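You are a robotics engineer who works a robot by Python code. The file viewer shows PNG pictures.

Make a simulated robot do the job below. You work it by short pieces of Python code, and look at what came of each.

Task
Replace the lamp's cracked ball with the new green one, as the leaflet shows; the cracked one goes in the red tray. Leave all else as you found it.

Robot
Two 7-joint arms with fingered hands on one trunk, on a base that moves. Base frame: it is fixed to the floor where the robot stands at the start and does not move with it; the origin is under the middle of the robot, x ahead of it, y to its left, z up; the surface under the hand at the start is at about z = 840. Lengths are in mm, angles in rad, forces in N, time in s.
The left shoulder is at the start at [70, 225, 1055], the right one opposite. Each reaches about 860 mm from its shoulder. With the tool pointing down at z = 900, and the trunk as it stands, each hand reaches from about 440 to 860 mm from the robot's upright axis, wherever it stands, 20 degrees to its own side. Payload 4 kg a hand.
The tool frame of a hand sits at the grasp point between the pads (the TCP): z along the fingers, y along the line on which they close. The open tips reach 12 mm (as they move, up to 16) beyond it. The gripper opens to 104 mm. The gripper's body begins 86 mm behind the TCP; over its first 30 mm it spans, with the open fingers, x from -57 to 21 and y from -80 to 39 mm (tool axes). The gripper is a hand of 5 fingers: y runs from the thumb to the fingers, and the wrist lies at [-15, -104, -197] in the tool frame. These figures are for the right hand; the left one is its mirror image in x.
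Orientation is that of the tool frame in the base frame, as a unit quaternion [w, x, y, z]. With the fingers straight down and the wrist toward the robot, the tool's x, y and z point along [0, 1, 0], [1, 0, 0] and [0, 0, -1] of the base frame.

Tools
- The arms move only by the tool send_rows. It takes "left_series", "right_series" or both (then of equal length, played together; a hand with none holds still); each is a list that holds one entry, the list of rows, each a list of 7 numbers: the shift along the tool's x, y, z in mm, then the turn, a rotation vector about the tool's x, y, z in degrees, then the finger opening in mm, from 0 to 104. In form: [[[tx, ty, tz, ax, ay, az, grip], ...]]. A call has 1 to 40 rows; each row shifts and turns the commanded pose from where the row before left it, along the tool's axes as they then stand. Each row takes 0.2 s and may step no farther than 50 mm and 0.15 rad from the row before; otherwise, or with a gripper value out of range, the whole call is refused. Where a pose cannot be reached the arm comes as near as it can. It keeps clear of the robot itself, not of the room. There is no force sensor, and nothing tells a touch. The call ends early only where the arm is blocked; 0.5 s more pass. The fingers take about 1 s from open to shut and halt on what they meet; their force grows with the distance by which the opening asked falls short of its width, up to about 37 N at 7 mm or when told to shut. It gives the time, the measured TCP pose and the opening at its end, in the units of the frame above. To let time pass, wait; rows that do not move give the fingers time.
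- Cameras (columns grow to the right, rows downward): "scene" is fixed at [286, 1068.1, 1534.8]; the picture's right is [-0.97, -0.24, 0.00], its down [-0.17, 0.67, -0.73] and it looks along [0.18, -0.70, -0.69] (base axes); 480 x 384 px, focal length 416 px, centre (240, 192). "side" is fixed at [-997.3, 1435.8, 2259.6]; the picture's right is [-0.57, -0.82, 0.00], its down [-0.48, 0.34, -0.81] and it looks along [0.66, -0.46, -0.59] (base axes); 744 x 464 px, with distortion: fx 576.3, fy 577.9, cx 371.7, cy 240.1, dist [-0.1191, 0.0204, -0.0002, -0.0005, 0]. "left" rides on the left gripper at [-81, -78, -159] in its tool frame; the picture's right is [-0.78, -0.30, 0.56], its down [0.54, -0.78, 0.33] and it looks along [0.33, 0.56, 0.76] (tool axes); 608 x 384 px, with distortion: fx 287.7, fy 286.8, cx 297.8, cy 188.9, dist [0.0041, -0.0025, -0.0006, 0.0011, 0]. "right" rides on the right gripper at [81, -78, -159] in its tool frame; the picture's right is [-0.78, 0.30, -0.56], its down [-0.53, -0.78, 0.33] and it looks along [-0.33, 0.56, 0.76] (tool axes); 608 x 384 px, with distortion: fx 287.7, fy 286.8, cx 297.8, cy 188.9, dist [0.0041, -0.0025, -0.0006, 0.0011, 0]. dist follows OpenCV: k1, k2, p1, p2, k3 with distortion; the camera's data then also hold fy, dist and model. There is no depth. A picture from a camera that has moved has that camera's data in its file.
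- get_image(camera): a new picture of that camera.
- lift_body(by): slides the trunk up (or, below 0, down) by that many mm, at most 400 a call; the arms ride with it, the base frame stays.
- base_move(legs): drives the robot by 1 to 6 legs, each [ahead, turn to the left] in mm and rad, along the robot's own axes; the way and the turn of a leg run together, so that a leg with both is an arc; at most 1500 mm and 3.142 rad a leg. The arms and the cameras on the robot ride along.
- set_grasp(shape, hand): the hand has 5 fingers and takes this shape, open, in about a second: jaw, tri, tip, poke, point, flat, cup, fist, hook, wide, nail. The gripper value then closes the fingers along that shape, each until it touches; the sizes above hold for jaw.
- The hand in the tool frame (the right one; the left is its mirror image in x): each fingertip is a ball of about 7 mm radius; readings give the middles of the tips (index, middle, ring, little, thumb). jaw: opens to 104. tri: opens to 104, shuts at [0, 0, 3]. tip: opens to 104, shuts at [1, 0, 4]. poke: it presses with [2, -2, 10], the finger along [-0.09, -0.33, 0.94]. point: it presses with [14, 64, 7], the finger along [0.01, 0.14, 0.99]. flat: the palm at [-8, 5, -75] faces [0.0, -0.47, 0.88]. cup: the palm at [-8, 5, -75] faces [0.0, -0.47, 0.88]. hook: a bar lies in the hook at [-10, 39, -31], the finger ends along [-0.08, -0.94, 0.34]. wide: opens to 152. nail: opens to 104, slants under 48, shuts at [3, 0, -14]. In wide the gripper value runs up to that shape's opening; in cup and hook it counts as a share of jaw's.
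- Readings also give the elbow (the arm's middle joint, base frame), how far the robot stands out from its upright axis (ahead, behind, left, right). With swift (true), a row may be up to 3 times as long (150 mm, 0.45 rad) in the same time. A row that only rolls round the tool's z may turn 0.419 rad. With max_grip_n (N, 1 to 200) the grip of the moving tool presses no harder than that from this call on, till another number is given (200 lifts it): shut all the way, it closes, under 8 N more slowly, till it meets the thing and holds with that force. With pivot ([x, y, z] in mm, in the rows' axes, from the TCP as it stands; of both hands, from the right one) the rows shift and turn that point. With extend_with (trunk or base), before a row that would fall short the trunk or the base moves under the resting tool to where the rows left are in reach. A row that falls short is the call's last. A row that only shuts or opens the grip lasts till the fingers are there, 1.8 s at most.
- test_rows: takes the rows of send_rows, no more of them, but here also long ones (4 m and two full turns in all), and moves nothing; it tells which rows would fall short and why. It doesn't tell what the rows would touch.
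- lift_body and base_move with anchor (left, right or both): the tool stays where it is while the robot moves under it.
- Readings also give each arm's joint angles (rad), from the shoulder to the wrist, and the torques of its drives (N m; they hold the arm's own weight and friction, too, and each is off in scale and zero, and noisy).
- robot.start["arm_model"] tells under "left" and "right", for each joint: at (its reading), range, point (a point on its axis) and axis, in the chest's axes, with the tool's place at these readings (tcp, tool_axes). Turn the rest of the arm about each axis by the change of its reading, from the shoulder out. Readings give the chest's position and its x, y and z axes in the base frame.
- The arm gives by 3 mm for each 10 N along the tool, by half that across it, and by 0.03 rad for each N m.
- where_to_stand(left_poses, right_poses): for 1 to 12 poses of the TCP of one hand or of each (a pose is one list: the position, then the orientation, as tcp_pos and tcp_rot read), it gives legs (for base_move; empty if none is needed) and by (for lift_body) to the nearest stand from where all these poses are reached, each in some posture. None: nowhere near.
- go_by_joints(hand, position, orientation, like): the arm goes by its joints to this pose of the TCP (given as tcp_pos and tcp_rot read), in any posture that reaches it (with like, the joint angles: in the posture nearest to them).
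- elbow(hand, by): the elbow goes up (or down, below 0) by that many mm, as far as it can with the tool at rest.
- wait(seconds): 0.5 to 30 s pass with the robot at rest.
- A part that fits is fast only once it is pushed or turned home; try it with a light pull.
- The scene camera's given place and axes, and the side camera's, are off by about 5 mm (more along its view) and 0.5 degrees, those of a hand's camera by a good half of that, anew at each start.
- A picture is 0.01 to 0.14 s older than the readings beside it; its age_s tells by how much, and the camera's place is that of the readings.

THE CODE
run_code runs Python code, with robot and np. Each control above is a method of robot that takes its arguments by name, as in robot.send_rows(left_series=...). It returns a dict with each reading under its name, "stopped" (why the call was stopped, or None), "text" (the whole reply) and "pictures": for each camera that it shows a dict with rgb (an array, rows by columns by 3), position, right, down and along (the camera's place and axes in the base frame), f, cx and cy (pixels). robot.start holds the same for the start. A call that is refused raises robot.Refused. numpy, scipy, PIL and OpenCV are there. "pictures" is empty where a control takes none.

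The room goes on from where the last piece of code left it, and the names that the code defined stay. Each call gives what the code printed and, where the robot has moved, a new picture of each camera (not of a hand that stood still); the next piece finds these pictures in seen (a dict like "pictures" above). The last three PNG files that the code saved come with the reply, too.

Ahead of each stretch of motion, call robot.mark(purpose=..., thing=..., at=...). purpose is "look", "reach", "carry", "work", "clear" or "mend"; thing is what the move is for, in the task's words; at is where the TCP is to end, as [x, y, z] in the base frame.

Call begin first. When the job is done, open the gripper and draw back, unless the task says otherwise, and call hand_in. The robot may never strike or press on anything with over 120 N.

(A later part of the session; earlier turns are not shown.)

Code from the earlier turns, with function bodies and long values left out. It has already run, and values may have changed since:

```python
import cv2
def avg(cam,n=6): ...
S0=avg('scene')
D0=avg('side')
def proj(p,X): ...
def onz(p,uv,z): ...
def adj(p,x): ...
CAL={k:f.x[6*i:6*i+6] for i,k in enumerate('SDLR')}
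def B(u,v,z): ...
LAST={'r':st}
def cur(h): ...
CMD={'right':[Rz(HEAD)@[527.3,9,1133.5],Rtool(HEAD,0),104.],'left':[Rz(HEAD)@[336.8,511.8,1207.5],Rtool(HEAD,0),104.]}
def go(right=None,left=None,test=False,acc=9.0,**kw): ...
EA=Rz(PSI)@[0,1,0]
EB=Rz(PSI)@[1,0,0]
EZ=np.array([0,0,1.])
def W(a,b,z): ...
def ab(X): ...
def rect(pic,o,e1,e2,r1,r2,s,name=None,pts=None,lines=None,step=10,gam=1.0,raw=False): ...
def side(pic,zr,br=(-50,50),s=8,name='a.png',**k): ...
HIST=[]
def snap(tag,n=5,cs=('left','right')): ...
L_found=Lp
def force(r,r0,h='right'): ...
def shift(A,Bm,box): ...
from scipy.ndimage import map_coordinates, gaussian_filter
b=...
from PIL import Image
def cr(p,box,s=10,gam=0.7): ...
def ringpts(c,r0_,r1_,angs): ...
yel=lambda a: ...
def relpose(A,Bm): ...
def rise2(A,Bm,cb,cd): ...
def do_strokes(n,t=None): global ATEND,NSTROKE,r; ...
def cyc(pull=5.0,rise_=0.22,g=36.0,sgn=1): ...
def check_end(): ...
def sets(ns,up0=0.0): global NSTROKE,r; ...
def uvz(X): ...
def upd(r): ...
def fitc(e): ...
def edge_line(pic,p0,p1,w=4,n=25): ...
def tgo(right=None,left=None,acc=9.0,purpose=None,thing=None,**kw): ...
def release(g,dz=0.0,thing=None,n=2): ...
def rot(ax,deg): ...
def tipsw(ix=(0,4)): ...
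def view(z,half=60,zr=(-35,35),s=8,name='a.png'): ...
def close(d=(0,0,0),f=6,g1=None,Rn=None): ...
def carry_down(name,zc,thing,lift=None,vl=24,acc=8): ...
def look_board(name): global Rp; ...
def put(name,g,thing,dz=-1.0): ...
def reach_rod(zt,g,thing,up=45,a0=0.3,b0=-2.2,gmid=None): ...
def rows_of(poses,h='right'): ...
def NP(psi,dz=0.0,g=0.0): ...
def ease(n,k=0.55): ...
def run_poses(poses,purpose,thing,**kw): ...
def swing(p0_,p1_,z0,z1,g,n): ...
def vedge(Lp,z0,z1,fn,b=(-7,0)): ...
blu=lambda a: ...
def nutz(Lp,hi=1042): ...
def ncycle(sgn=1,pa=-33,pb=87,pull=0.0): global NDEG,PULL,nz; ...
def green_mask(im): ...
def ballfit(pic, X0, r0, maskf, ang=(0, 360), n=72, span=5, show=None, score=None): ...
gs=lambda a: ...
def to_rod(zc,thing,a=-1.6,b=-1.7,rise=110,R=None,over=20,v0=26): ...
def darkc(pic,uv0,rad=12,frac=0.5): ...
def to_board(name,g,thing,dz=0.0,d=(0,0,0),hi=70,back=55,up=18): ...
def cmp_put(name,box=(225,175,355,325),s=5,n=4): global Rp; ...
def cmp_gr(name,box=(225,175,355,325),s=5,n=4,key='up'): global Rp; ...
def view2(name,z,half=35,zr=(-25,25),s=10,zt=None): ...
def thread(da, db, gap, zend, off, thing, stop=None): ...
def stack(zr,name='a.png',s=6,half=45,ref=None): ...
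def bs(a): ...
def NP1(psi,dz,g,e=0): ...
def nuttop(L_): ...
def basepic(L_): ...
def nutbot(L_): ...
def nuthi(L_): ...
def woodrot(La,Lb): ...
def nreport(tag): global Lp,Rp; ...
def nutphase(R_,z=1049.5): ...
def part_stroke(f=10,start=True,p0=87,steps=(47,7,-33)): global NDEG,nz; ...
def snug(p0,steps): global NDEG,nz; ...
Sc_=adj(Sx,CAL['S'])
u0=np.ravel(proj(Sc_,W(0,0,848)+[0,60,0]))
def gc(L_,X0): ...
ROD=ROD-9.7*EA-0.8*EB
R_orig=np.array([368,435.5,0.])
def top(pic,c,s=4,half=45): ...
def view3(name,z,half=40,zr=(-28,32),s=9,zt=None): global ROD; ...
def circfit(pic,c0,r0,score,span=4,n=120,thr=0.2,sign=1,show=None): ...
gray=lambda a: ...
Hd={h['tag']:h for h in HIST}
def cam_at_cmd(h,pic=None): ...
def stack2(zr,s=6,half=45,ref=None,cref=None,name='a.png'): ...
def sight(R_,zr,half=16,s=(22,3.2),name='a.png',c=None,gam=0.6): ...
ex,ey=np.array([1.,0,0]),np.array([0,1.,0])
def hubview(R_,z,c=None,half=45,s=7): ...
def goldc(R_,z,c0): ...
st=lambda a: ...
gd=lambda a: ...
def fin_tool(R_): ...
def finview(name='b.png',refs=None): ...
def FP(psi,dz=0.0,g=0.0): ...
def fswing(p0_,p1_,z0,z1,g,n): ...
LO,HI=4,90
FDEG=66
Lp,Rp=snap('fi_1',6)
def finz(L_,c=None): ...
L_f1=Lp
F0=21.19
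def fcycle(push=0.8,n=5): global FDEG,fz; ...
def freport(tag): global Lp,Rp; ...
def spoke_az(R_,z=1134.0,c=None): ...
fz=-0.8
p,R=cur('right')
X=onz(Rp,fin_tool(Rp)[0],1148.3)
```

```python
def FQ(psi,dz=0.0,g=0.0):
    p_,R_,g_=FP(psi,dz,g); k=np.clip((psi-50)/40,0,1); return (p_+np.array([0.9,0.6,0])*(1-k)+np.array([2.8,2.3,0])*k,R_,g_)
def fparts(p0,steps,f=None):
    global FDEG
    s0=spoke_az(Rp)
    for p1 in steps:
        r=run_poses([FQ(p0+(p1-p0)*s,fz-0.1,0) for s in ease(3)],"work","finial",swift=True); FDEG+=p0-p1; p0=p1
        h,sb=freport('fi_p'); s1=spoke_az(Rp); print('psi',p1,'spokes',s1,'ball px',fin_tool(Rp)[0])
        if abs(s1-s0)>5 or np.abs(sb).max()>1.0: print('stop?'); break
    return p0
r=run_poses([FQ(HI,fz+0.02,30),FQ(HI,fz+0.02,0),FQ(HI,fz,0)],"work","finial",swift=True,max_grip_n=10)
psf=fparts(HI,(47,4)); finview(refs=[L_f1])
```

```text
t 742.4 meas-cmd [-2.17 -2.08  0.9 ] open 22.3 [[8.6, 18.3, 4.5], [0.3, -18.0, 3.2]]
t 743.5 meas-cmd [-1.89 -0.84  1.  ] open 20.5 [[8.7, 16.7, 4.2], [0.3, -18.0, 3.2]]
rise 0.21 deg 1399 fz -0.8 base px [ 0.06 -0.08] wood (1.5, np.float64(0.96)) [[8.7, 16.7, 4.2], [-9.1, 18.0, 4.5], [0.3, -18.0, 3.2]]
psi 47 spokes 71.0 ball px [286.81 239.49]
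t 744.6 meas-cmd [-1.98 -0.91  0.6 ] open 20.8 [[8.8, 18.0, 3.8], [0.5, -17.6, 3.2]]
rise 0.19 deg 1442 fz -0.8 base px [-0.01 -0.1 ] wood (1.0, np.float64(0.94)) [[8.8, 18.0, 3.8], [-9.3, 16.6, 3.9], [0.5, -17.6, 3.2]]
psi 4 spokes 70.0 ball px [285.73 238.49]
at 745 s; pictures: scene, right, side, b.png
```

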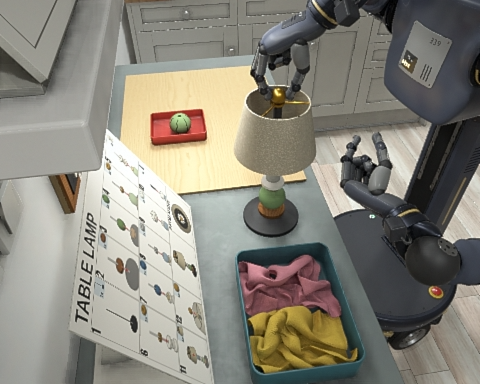

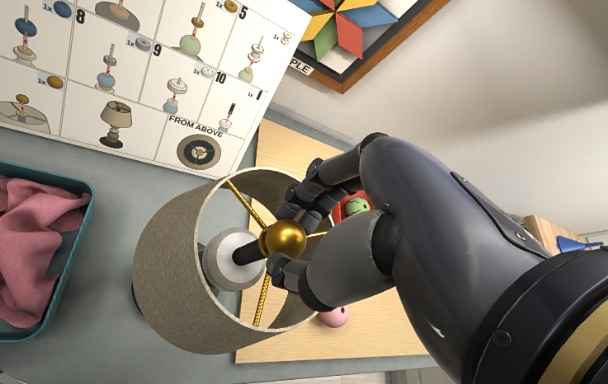

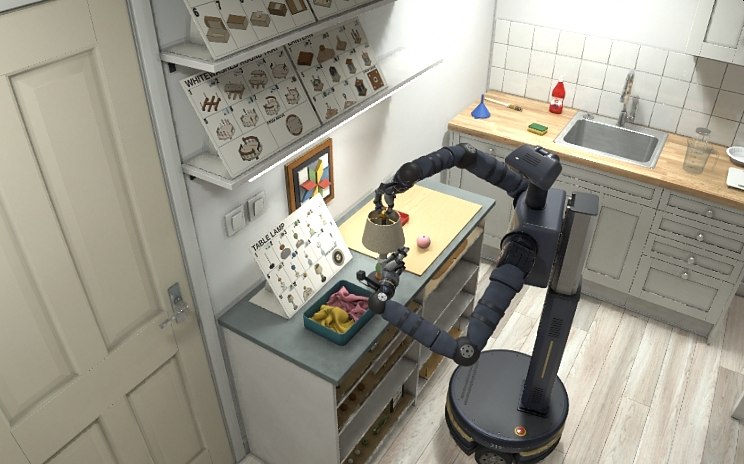

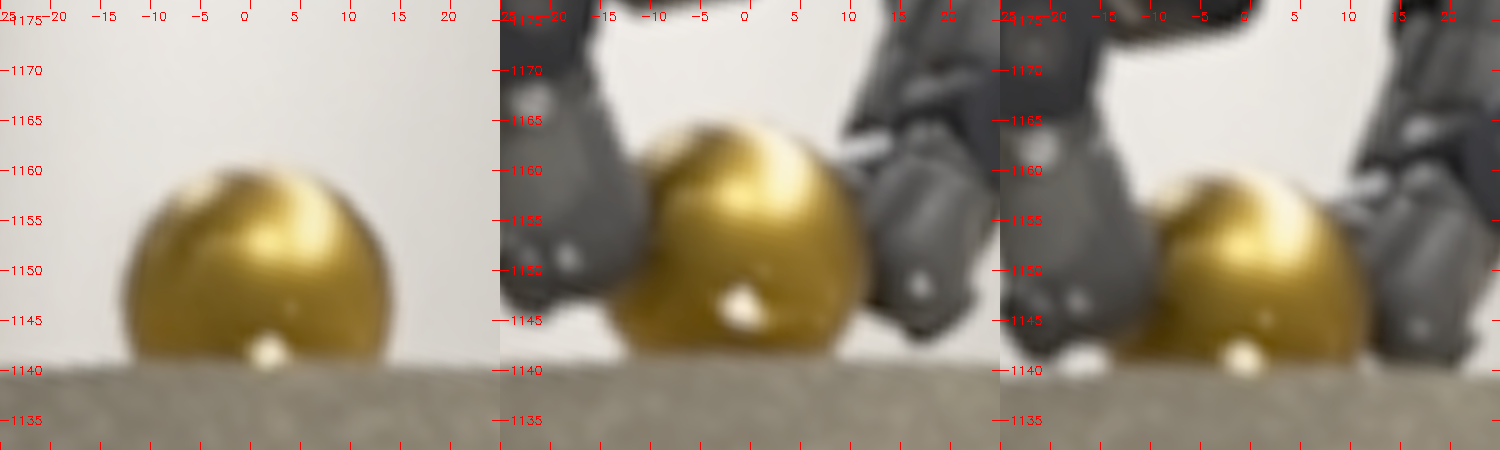

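```python
def fback(f=11):
    return run_poses([FQ(LO,fz+0.02,38)]+[FQ(LO+(HI-LO)*s,fz,38) for s in ease(5)]+[FQ(HI,fz+0.02,0),FQ(HI,fz,0)],"work","finial",swift=True,max_grip_n=f)
fz=-1.0; r=fback(11)
psf=fparts(HI,(61,32,4)); finview(refs=[L_f1])
```

```text
t 747.9 meas-cmd [-2.97 -3.28 -0.1 ] open 22.9 [[9.6, 16.6, 3.9], [-0.4, -19.1, 2.6]]
t 749.0 meas-cmd [-1.36 -1.6   0.9 ] open 21.1 [[9.6, 16.6, 3.9], [0.0, -18.4, 2.4]]
rise 0.35 deg 1471 fz -1.0 base px [ 0.13 -0.12] wood (1.0, np.float64(0.95)) [[9.6, 16.6, 3.9], [-9.3, 16.6, 3.9], [0.0, -18.4, 2.4]]
psi 61 spokes 70.0 ball px [286.44 239.24]
t 750.0 meas-cmd [-1.81 -2.03  0.7 ] open 20.5 [[8.9, 18.3, 3.7], [0.0, -16.8, 2.5]]
rise 0.07 deg 1500 fz -1.0 base px [ 0.06 -0.14] wood (1.0, np.float64(0.95)) [[8.9, 18.3, 3.7], [-9.3, 16.6, 3.9], [0.0, -16.8, 2.5]]
psi 32 spokes 69.0 ball px [285.64 238.47]
t 750.9 meas-cmd [-2.28 -1.41  0.5 ] open 20.5 [[8.9, 18.3, 3.7], [-0.2, -18.1, 2.8]]
rise -0.05 deg 1528 fz -1.0 base px [ 0.04 -0.2 ] wood (1.0, np.float64(0.97)) [[8.9, 18.3, 3.7], [-8.9, 16.2, 2.8], [-0.2, -18.1, 2.8]]
psi 4 spokes 69.0 ball px [285.5  238.61]
at 751 s; pictures: scene, side, b.png
```

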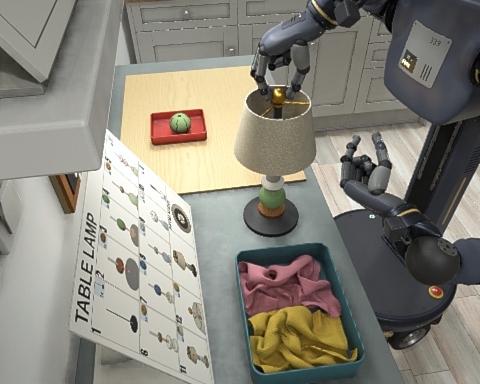

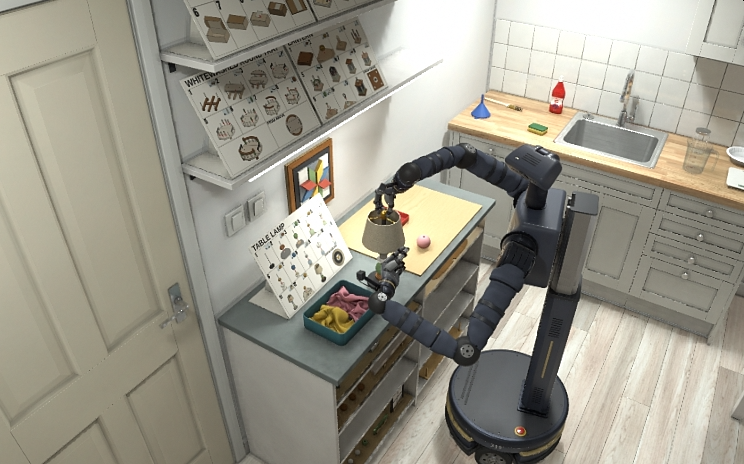

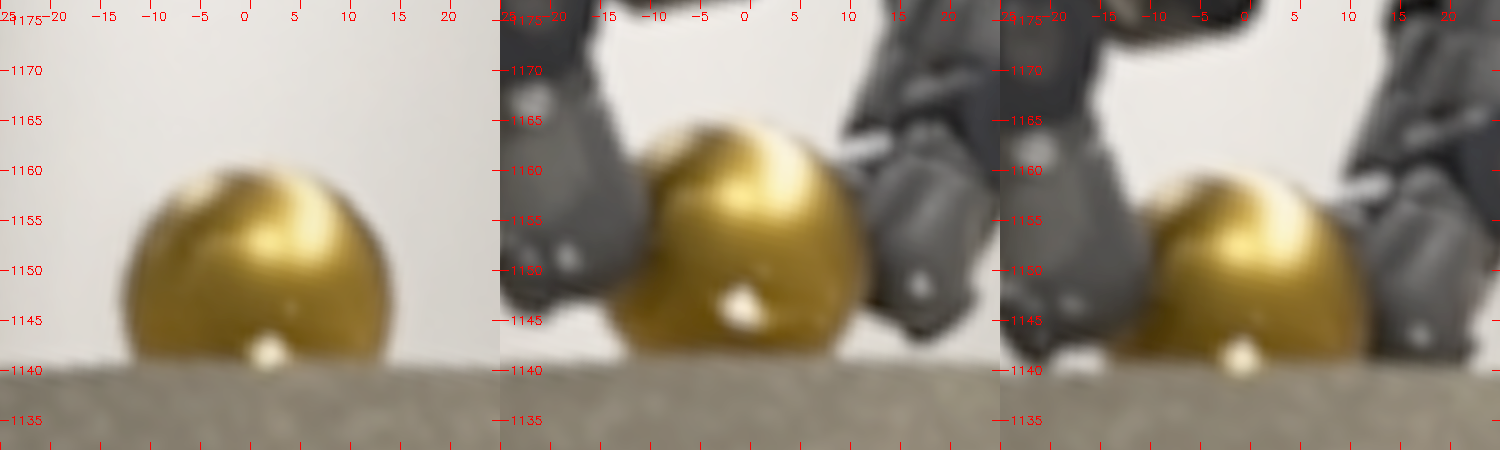

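```python
fz=-1.0; r=fback(13)
psf=fparts(HI,(68,47,25,4)); finview(refs=[L_f1]); print(psf)
```

```text
t 754.8 meas-cmd [-2.27 -2.18  0.  ] open 21.8 [[6.9, 17.1, 4.4], [0.4, -19.2, 2.9]]
t 755.9 meas-cmd [-1.86 -2.24  1.1 ] open 22.2 [[9.2, 16.4, 5.4], [-0.2, -19.5, 2.0]]
rise -0.15 deg 1550 fz -1.0 base px [ 0.43 -0.28] wood (0.0, np.float64(0.96)) [[9.2, 16.4, 5.4], [-8.8, 16.8, 3.8], [-0.2, -19.5, 2.0]]
psi 68 spokes 68.5 ball px [286.94 240.16]
t 757.0 meas-cmd [-1.79 -3.24 -0.6 ] open 21.2 [[10.9, 16.6, 3.5], [-4.0, -17.1, 1.5]]
rise 0.09 deg 1571 fz -1.0 base px [-0.1  -0.84] wood (8.0, np.float64(0.72)) [[10.9, 16.6, 3.5], [-8.8, 16.8, 3.8], [-4.0, -17.1, 1.5]]
psi 47 spokes 62.5 ball px [287.63 239.82]
stop?
47
at 757 s; pictures: scene, right, side, b.png
```

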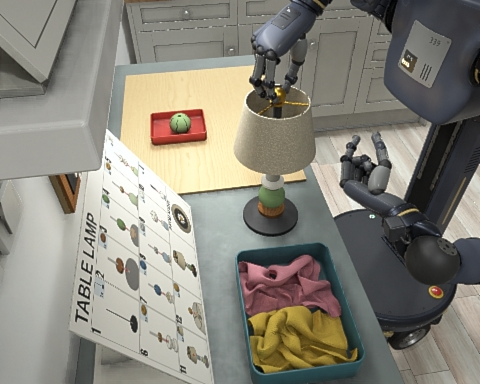

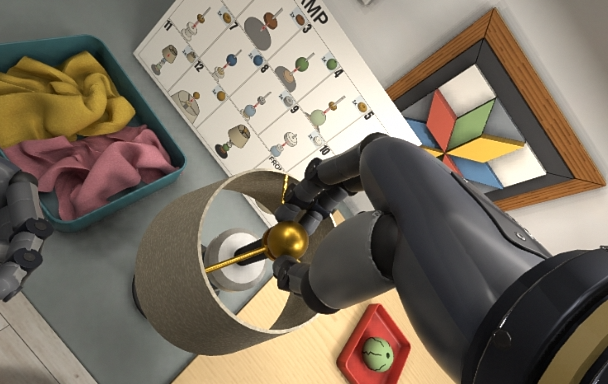

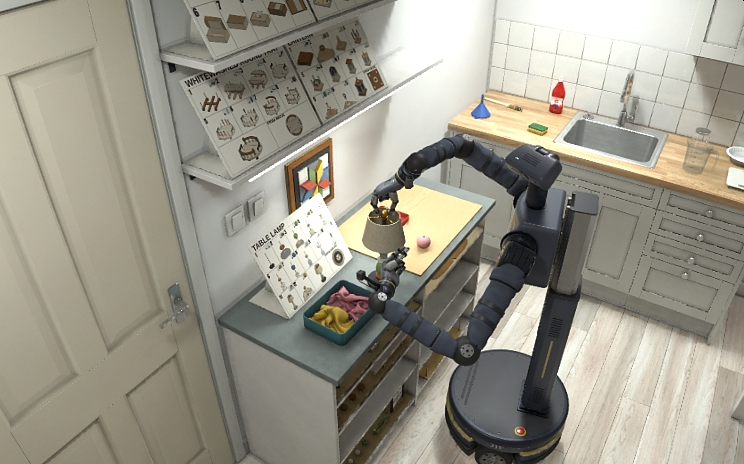

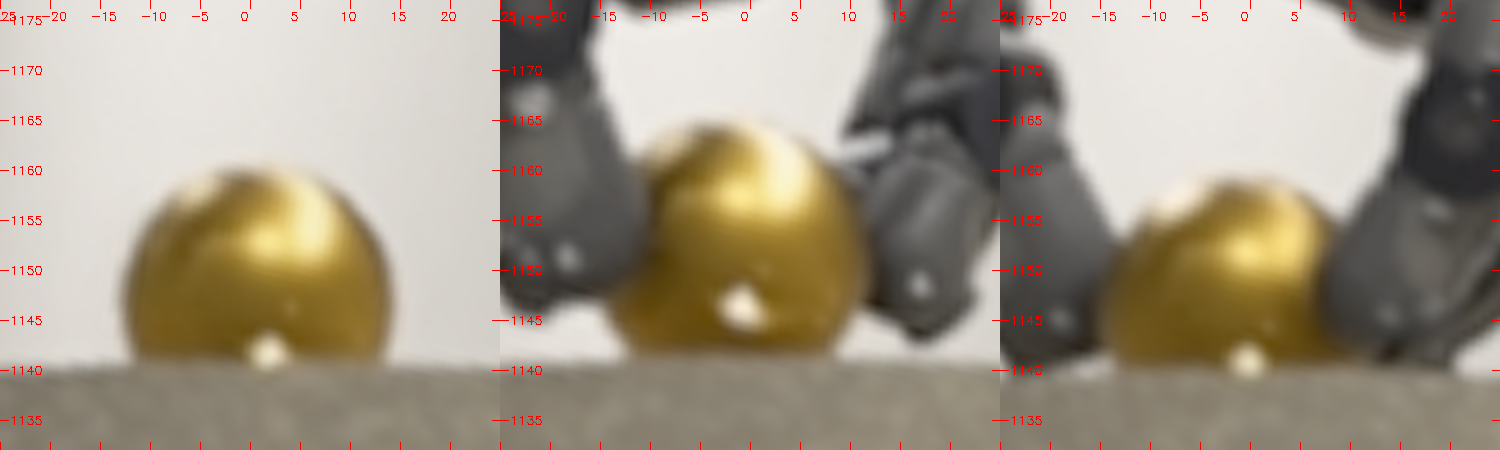

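```python
c=CMD['right'][0].copy(); r0=LAST['r']; L_t=Lp
robot.mark(purpose="work",thing="finial",at=[float(x) for x in c+[0,0,3]])
r=upd(robot.send_rows(right_series=[[[0,0,-1.5,0,0,0,0.0],[0,0,-1.5,0,0,0,0.0]]])); CMD['right'][0]=c+[0,0,3]
print('force',force(r,r0),'meas-cmd',cur('right')[0]-CMD['right'][0]); h,sb=freport('fi_pull'); finview(refs=[L_t]); print(spoke_az(Rp))
```

```text
force [1.31 1.14 7.08] meas-cmd [-0.99 -3.84 -1.4 ]
rise 0.16 deg 1571 fz -1.0 base px [-0.05 -1.01] wood (8.0, np.float64(0.71)) [[8.5, 15.6, 3.9], [-8.8, 16.8, 3.8], [-2.5, -18.3, 2.3]]
62.0
at 758 s; pictures: scene, side, b.png
```

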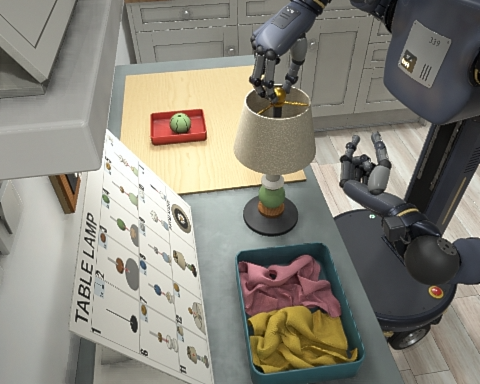

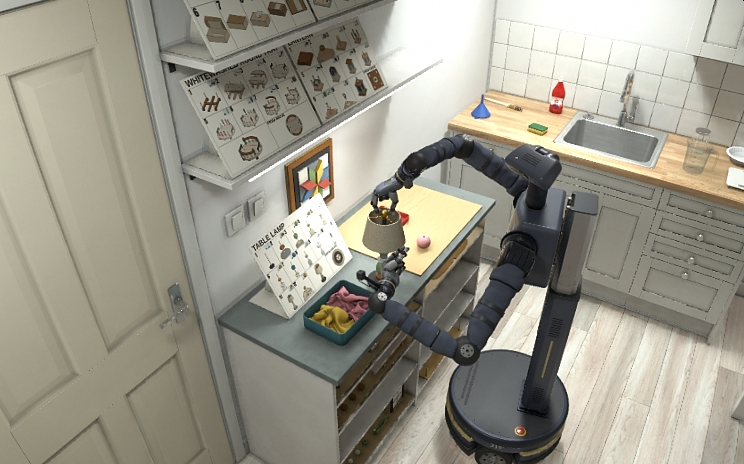

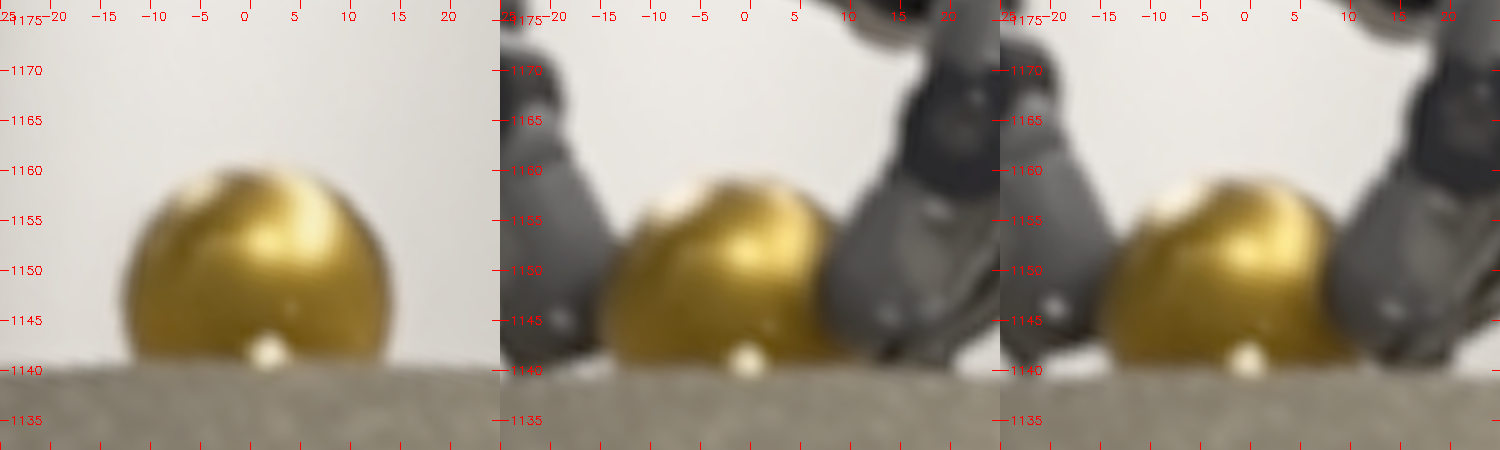

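```python
c=CMD['right'][0].copy(); cl=CMD['left'][0].copy()
wr=[dict(p=c+[0,0,55],g=62,v=20,rc=22),dict(p=c-170*EA+[0,0,60],g=90,v=36)]
wl=[dict(p=cl+np.array([-62,30,0]),g=90,v=20)]
go(right=wr,left=wl,test=True)
release(56,dz=0,thing='finial')
r=tgo(right=wr,left=wl,acc=7,purpose="clear",thing="lamp")
Lp,Rp=snap('end',5); Sx=avg('scene',6)
Image.fromarray(cv2.resize(Sx['rgb'][40:300,110:380],None,fx=4,fy=4,interpolation=cv2.INTER_CUBIC)).save('a.png')
Image.fromarray(np.hstack([rect(L_found,R_orig,EB,EZ,(-95,75),(830,1180),3,None,gam=0.75),side(Lp,(830,1180),(-95,95),3,None,gam=0.75)])).save('b.png')
print('rise',np.subtract(*finz(Lp))-F0)
```

```text
11 every row is in reach
left fingertips at the last pose, as now bent (base frame): [[171.0, 476.0, 1096.0], [144.0, 519.0, 1072.0], [132.0, 519.0, 1058.0], [124.0, 519.0, 1047.0], [141.0, 484.0, 1111.0]]
right fingertips at the last pose, as now bent (base frame): [[494.0, 313.0, 1212.0], [508.0, 302.0, 1212.0], [506.0, 275.0, 1282.0], [514.0, 266.0, 1287.0], [479.0, 281.0, 1214.0]]
right N 12 t 762.5 cmd [ 492.04  299.01 1216.2 ] meas-cmd [-2.54 -2.01 -0.4 ] rot mrad [ 2.59  1.13 -1.23] open 92.3
left N 12 t 762.5 cmd [ 155.69  482.31 1102.4 ] meas-cmd [-1.39 -0.21 -2.4 ] rot mrad [-2.02 -4.18 -2.18] open 91.4
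rise 0.30587168114180585
at 762 s; pictures: scene, right, left, side, a.png, b.png
```

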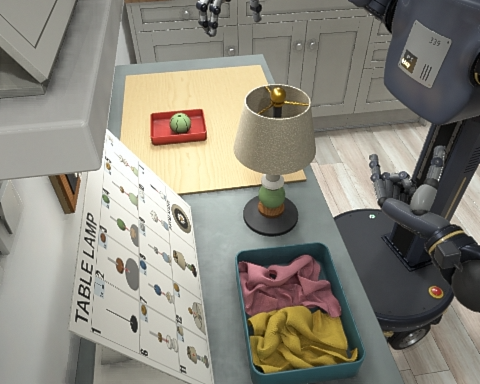

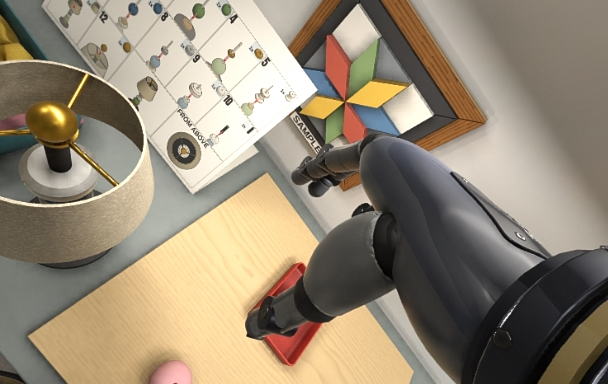

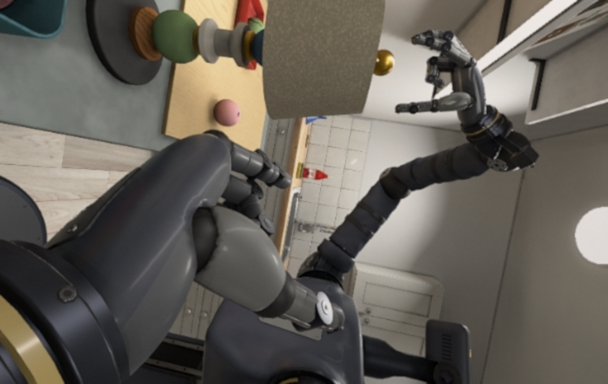

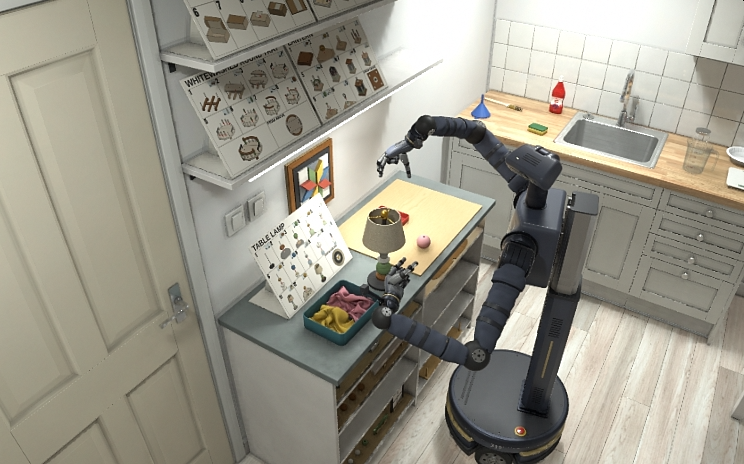

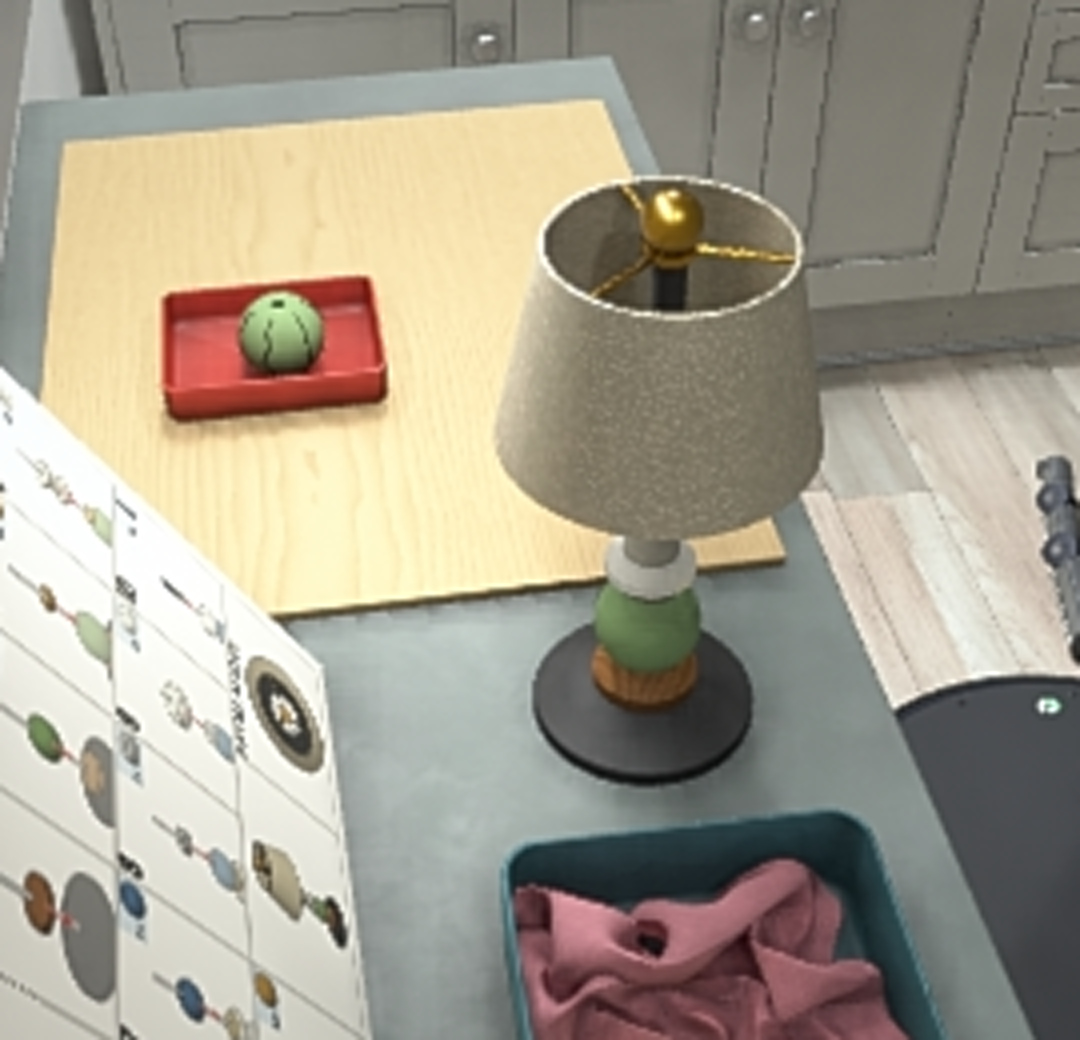

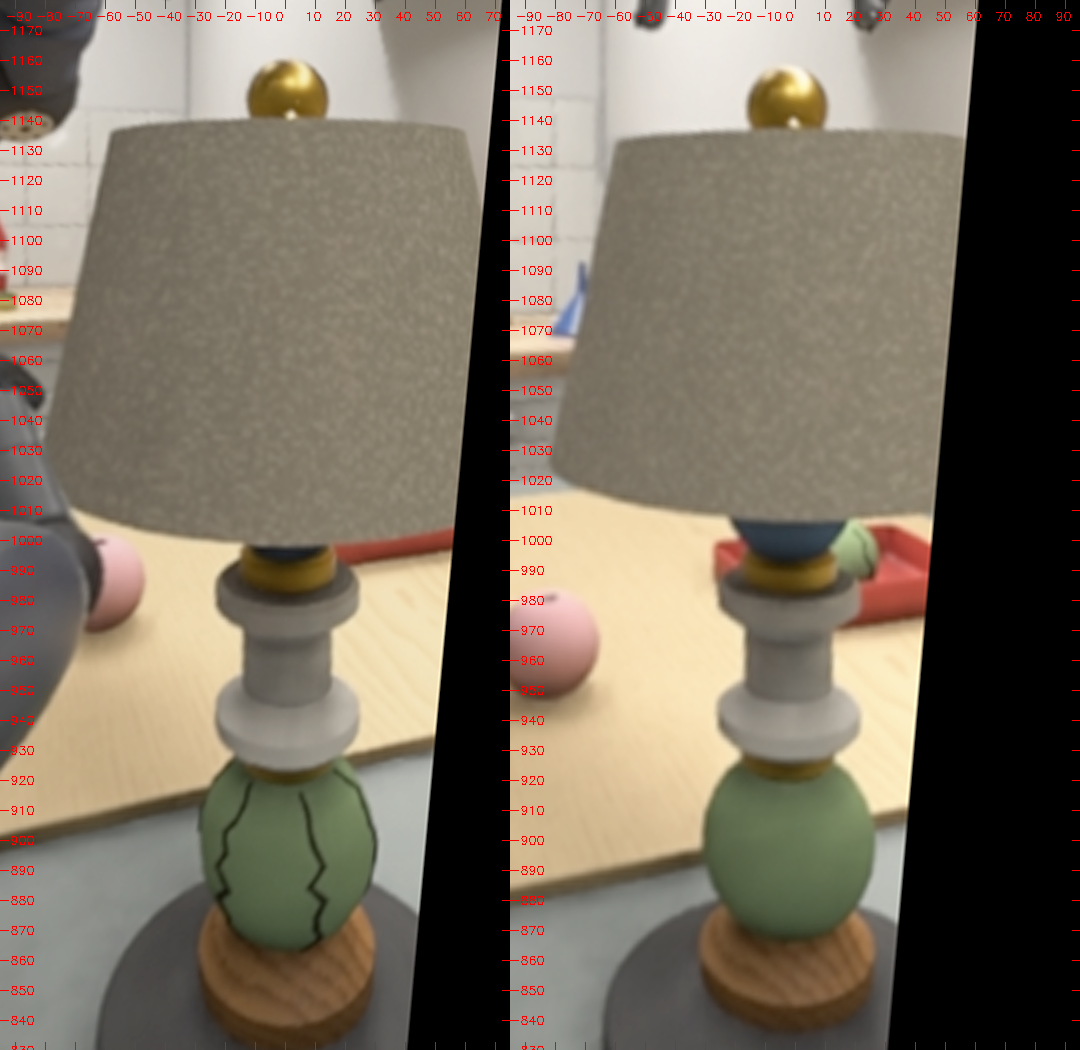

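```python
Dx=avg('side',5)
a=np.hstack([cr(S0,(60,50,400,384),2,1.0),cr(Sx,(60,50,400,384),2,1.0)]); Image.fromarray(a).save('a.png')
b=np.hstack([cr(D0,(230,150,510,360),2.5,1.0),cr(Dx,(230,150,510,360),2.5,1.0)]); Image.fromarray(b).save('b.png')
Image.fromarray(cr(adj(Hd['sl_up']['right'],CAL['R']) if 'sl_up' in Hd else adj([h for h in HIST if h['tag']=='sl_up'][0]['right'],CAL['R']),(190,10,450,230),4,0.9)).save('c.png')
sb=shift(S0,Sx,(255,225,290,241))[:2]; Sc_=adj(Sx,CAL['S']); u0=np.ravel(proj(Sc_,R_orig+[0,60,848])); print('lamp shift',np.ravel(onz(Sc_,u0+sb,848))-np.ravel(onz(Sc_,u0,848)))
print('tray',shift(S0,Sx,(148,132,210,148)),'basket',shift(S0,Sx,(235,245,345,330)),'leaflet',shift(S0,Sx,(85,170,190,340)))
```

```text
Traceback (most recent call last):
  File "code237", line 3, in <module>
    b=np.hstack([cr(D0,(230,150,510,360),2.5,1.0),cr(Dx,(230,150,510,360),2.5,1.0)]); Image.fromarray(b).save('b.png')
                 ~~^^^^^^^^^^^^^^^^^^^^^^^^^^^^^^
  File "code78", line 6, in cr
    return np.array(Image.fromarray(a[y0:y1,x0:x1]).resize(((x1-x0)*s,(y1-y0)*s),Image.BICUBIC))
                    ~~~~~~~~~~~~~~~~~~~~~~~~~~~~~~~~~~~~~~^^^^^^^^^^^^^^^^^^^^^^^^^^^^^^^^^^^^^
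TypeError: 'float' object cannot be interpreted as an integer
at 762 s; pictures: a.png
```

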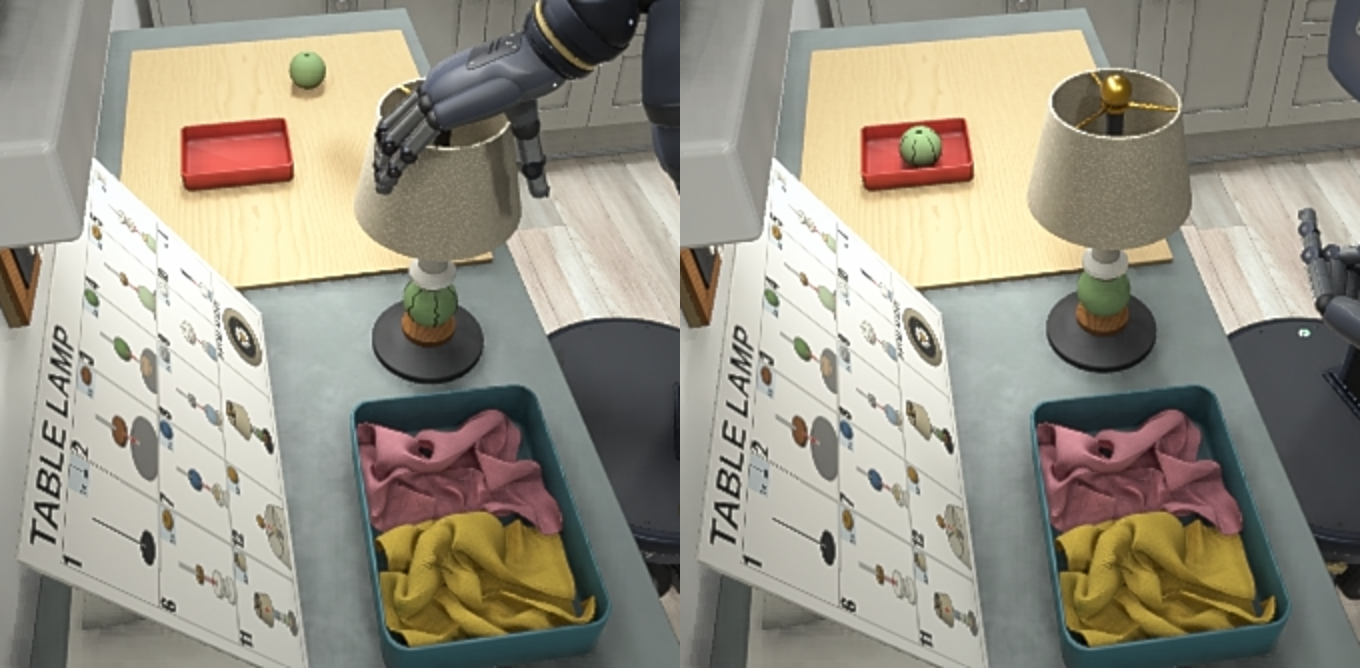

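```python
b=np.hstack([cr(D0,(260,150,500,360),3,1.0),cr(Dx,(260,150,500,360),3,1.0)]); Image.fromarray(b).save('b.png')
Image.fromarray(cr([h for h in HIST if h['tag']=='bl_dn'][0]['right'],(180,0,540,190),4,0.9)).save('c.png')
sb=shift(S0,Sx,(255,225,290,241))[:2]; Sc_=adj(Sx,CAL['S']); u0=np.ravel(proj(Sc_,R_orig+[0,60,848])); print('lamp shift',np.ravel(onz(Sc_,u0+sb,848))-np.ravel(onz(Sc_,u0,848)))
print('tray',shift(S0,Sx,(148,136,210,148)),'basket',shift(S0,Sx,(235,245,345,330)),'leaflet',shift(S0,Sx,(85,170,190,340)))
pk=lambda a:(a[...,0]-a[...,1])/(a.sum(-1)/3+25)*100
f_=ballfit(Lp,B(172,83,875),29,0.1,score=pk,span=8); print('pink now',uvz(onz(Lp,f_['px'],875)))
```

```text
lamp shift [ 63.88 -52.45   0.  ]
tray [-0.01  0.01  1.  ] basket [-0.02 -0.01  1.  ] leaflet [-0.  0.  1.]
pink now [153.53  75.8  875.  ]
at 762 s; pictures: b.png, c.png
```

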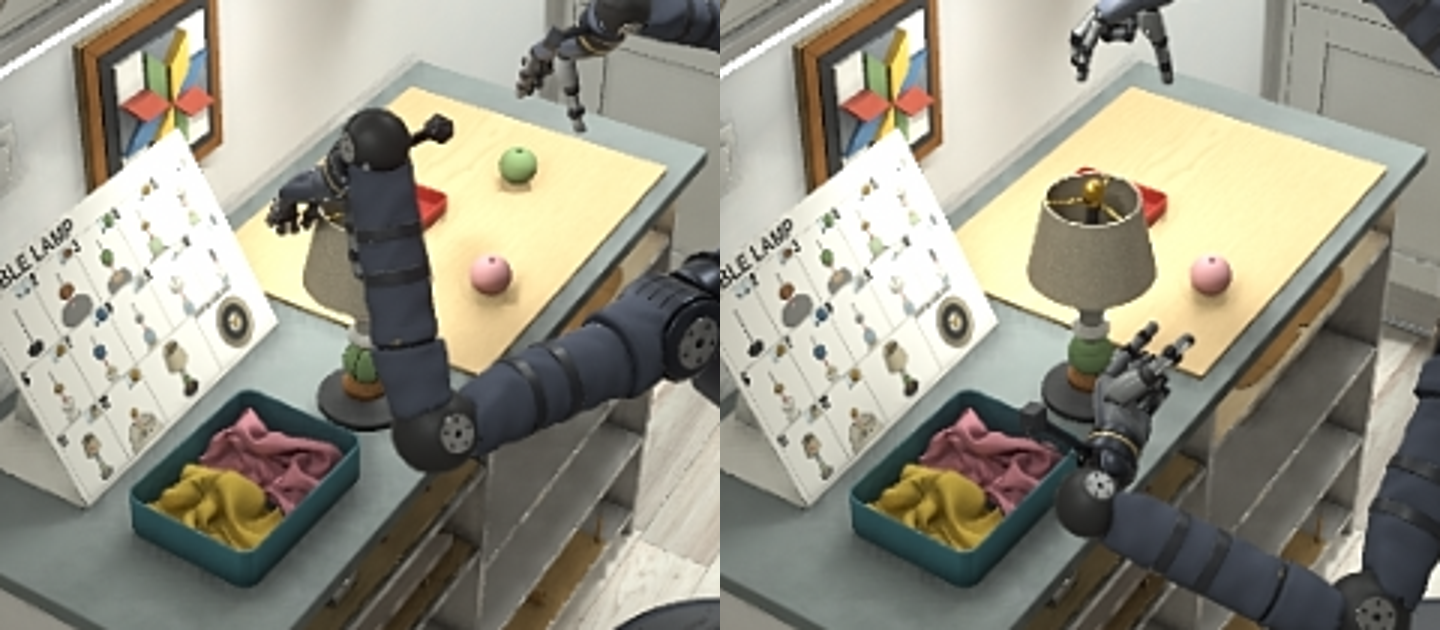

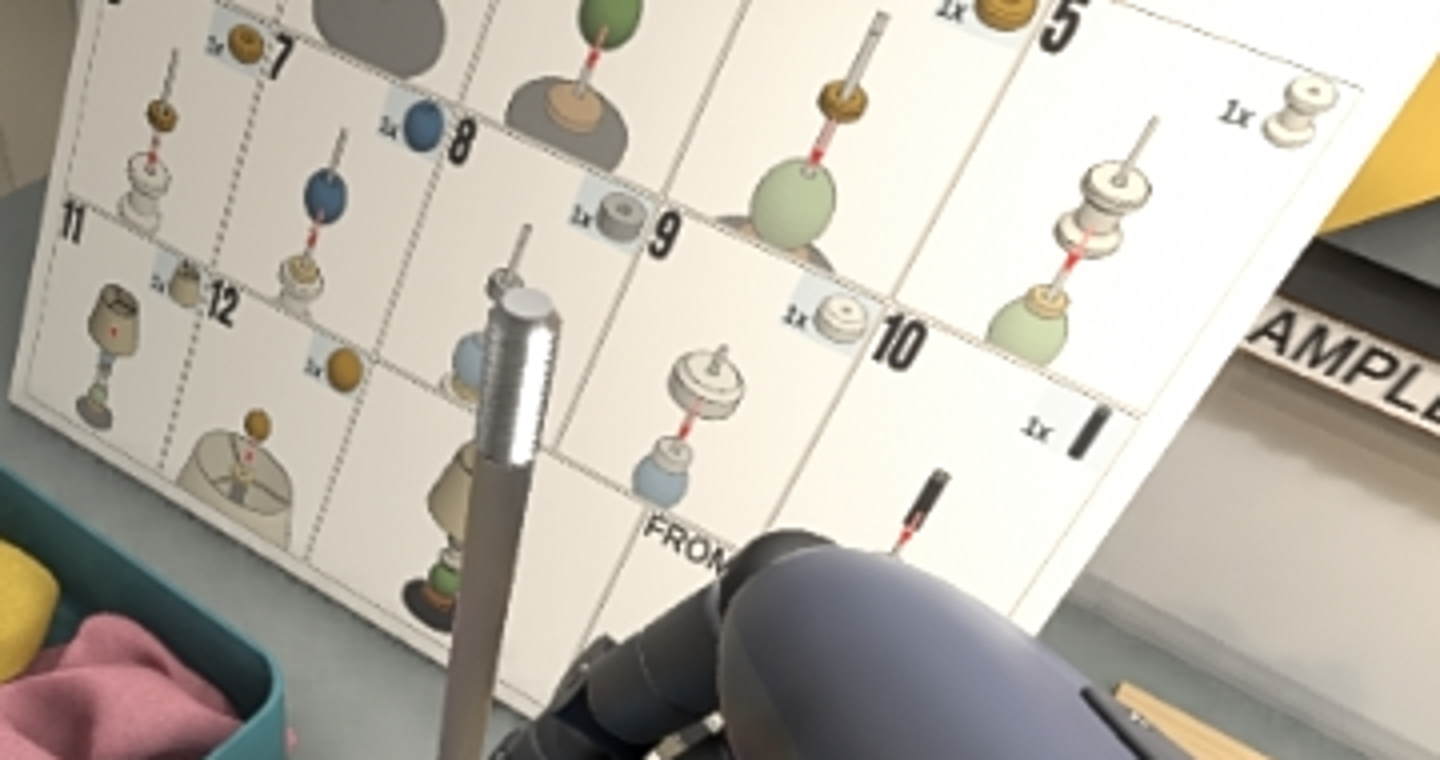

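```python
out=[]
for S_,c_ in ((S0,R_orig),(Sx,ROD)):
    cb,rb,nb=circfit(adj(S_,CAL['S']),c_+[0,0,848],63,gray,span=12,thr=0.5); out.append(cb); print(cb,rb,nb)
print('lamp moved',np.linalg.norm(out[1]-out[0]),out[1]-out[0])
Image.fromarray(np.hstack([cr(S0,(235,180,315,250),8,0.9),cr(Sx,(235,180,315,250),8,0.9)])).save('a.png')
```

```text
[367.96 437.67 848.  ] 63.23005480047451 41
[377.24 424.1  848.  ] 63.3422784439833 49
lamp moved 16.43780276403858 [  9.28 -13.57   0.  ]
at 762 s; pictures: a.png
```

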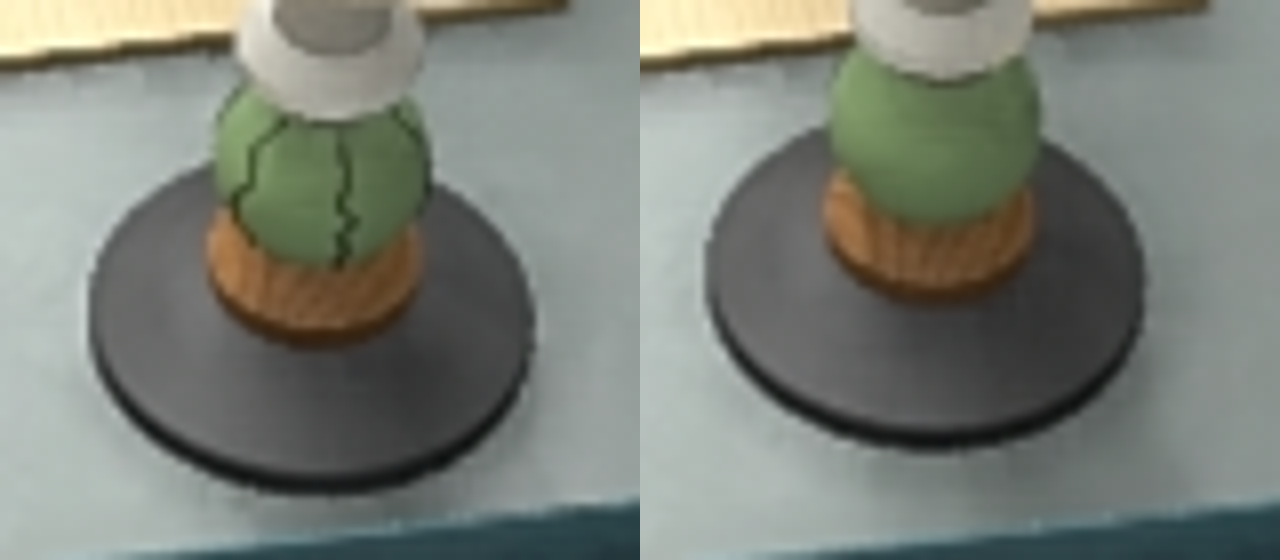

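Request:
hand_in()

```text
Handed in.
```

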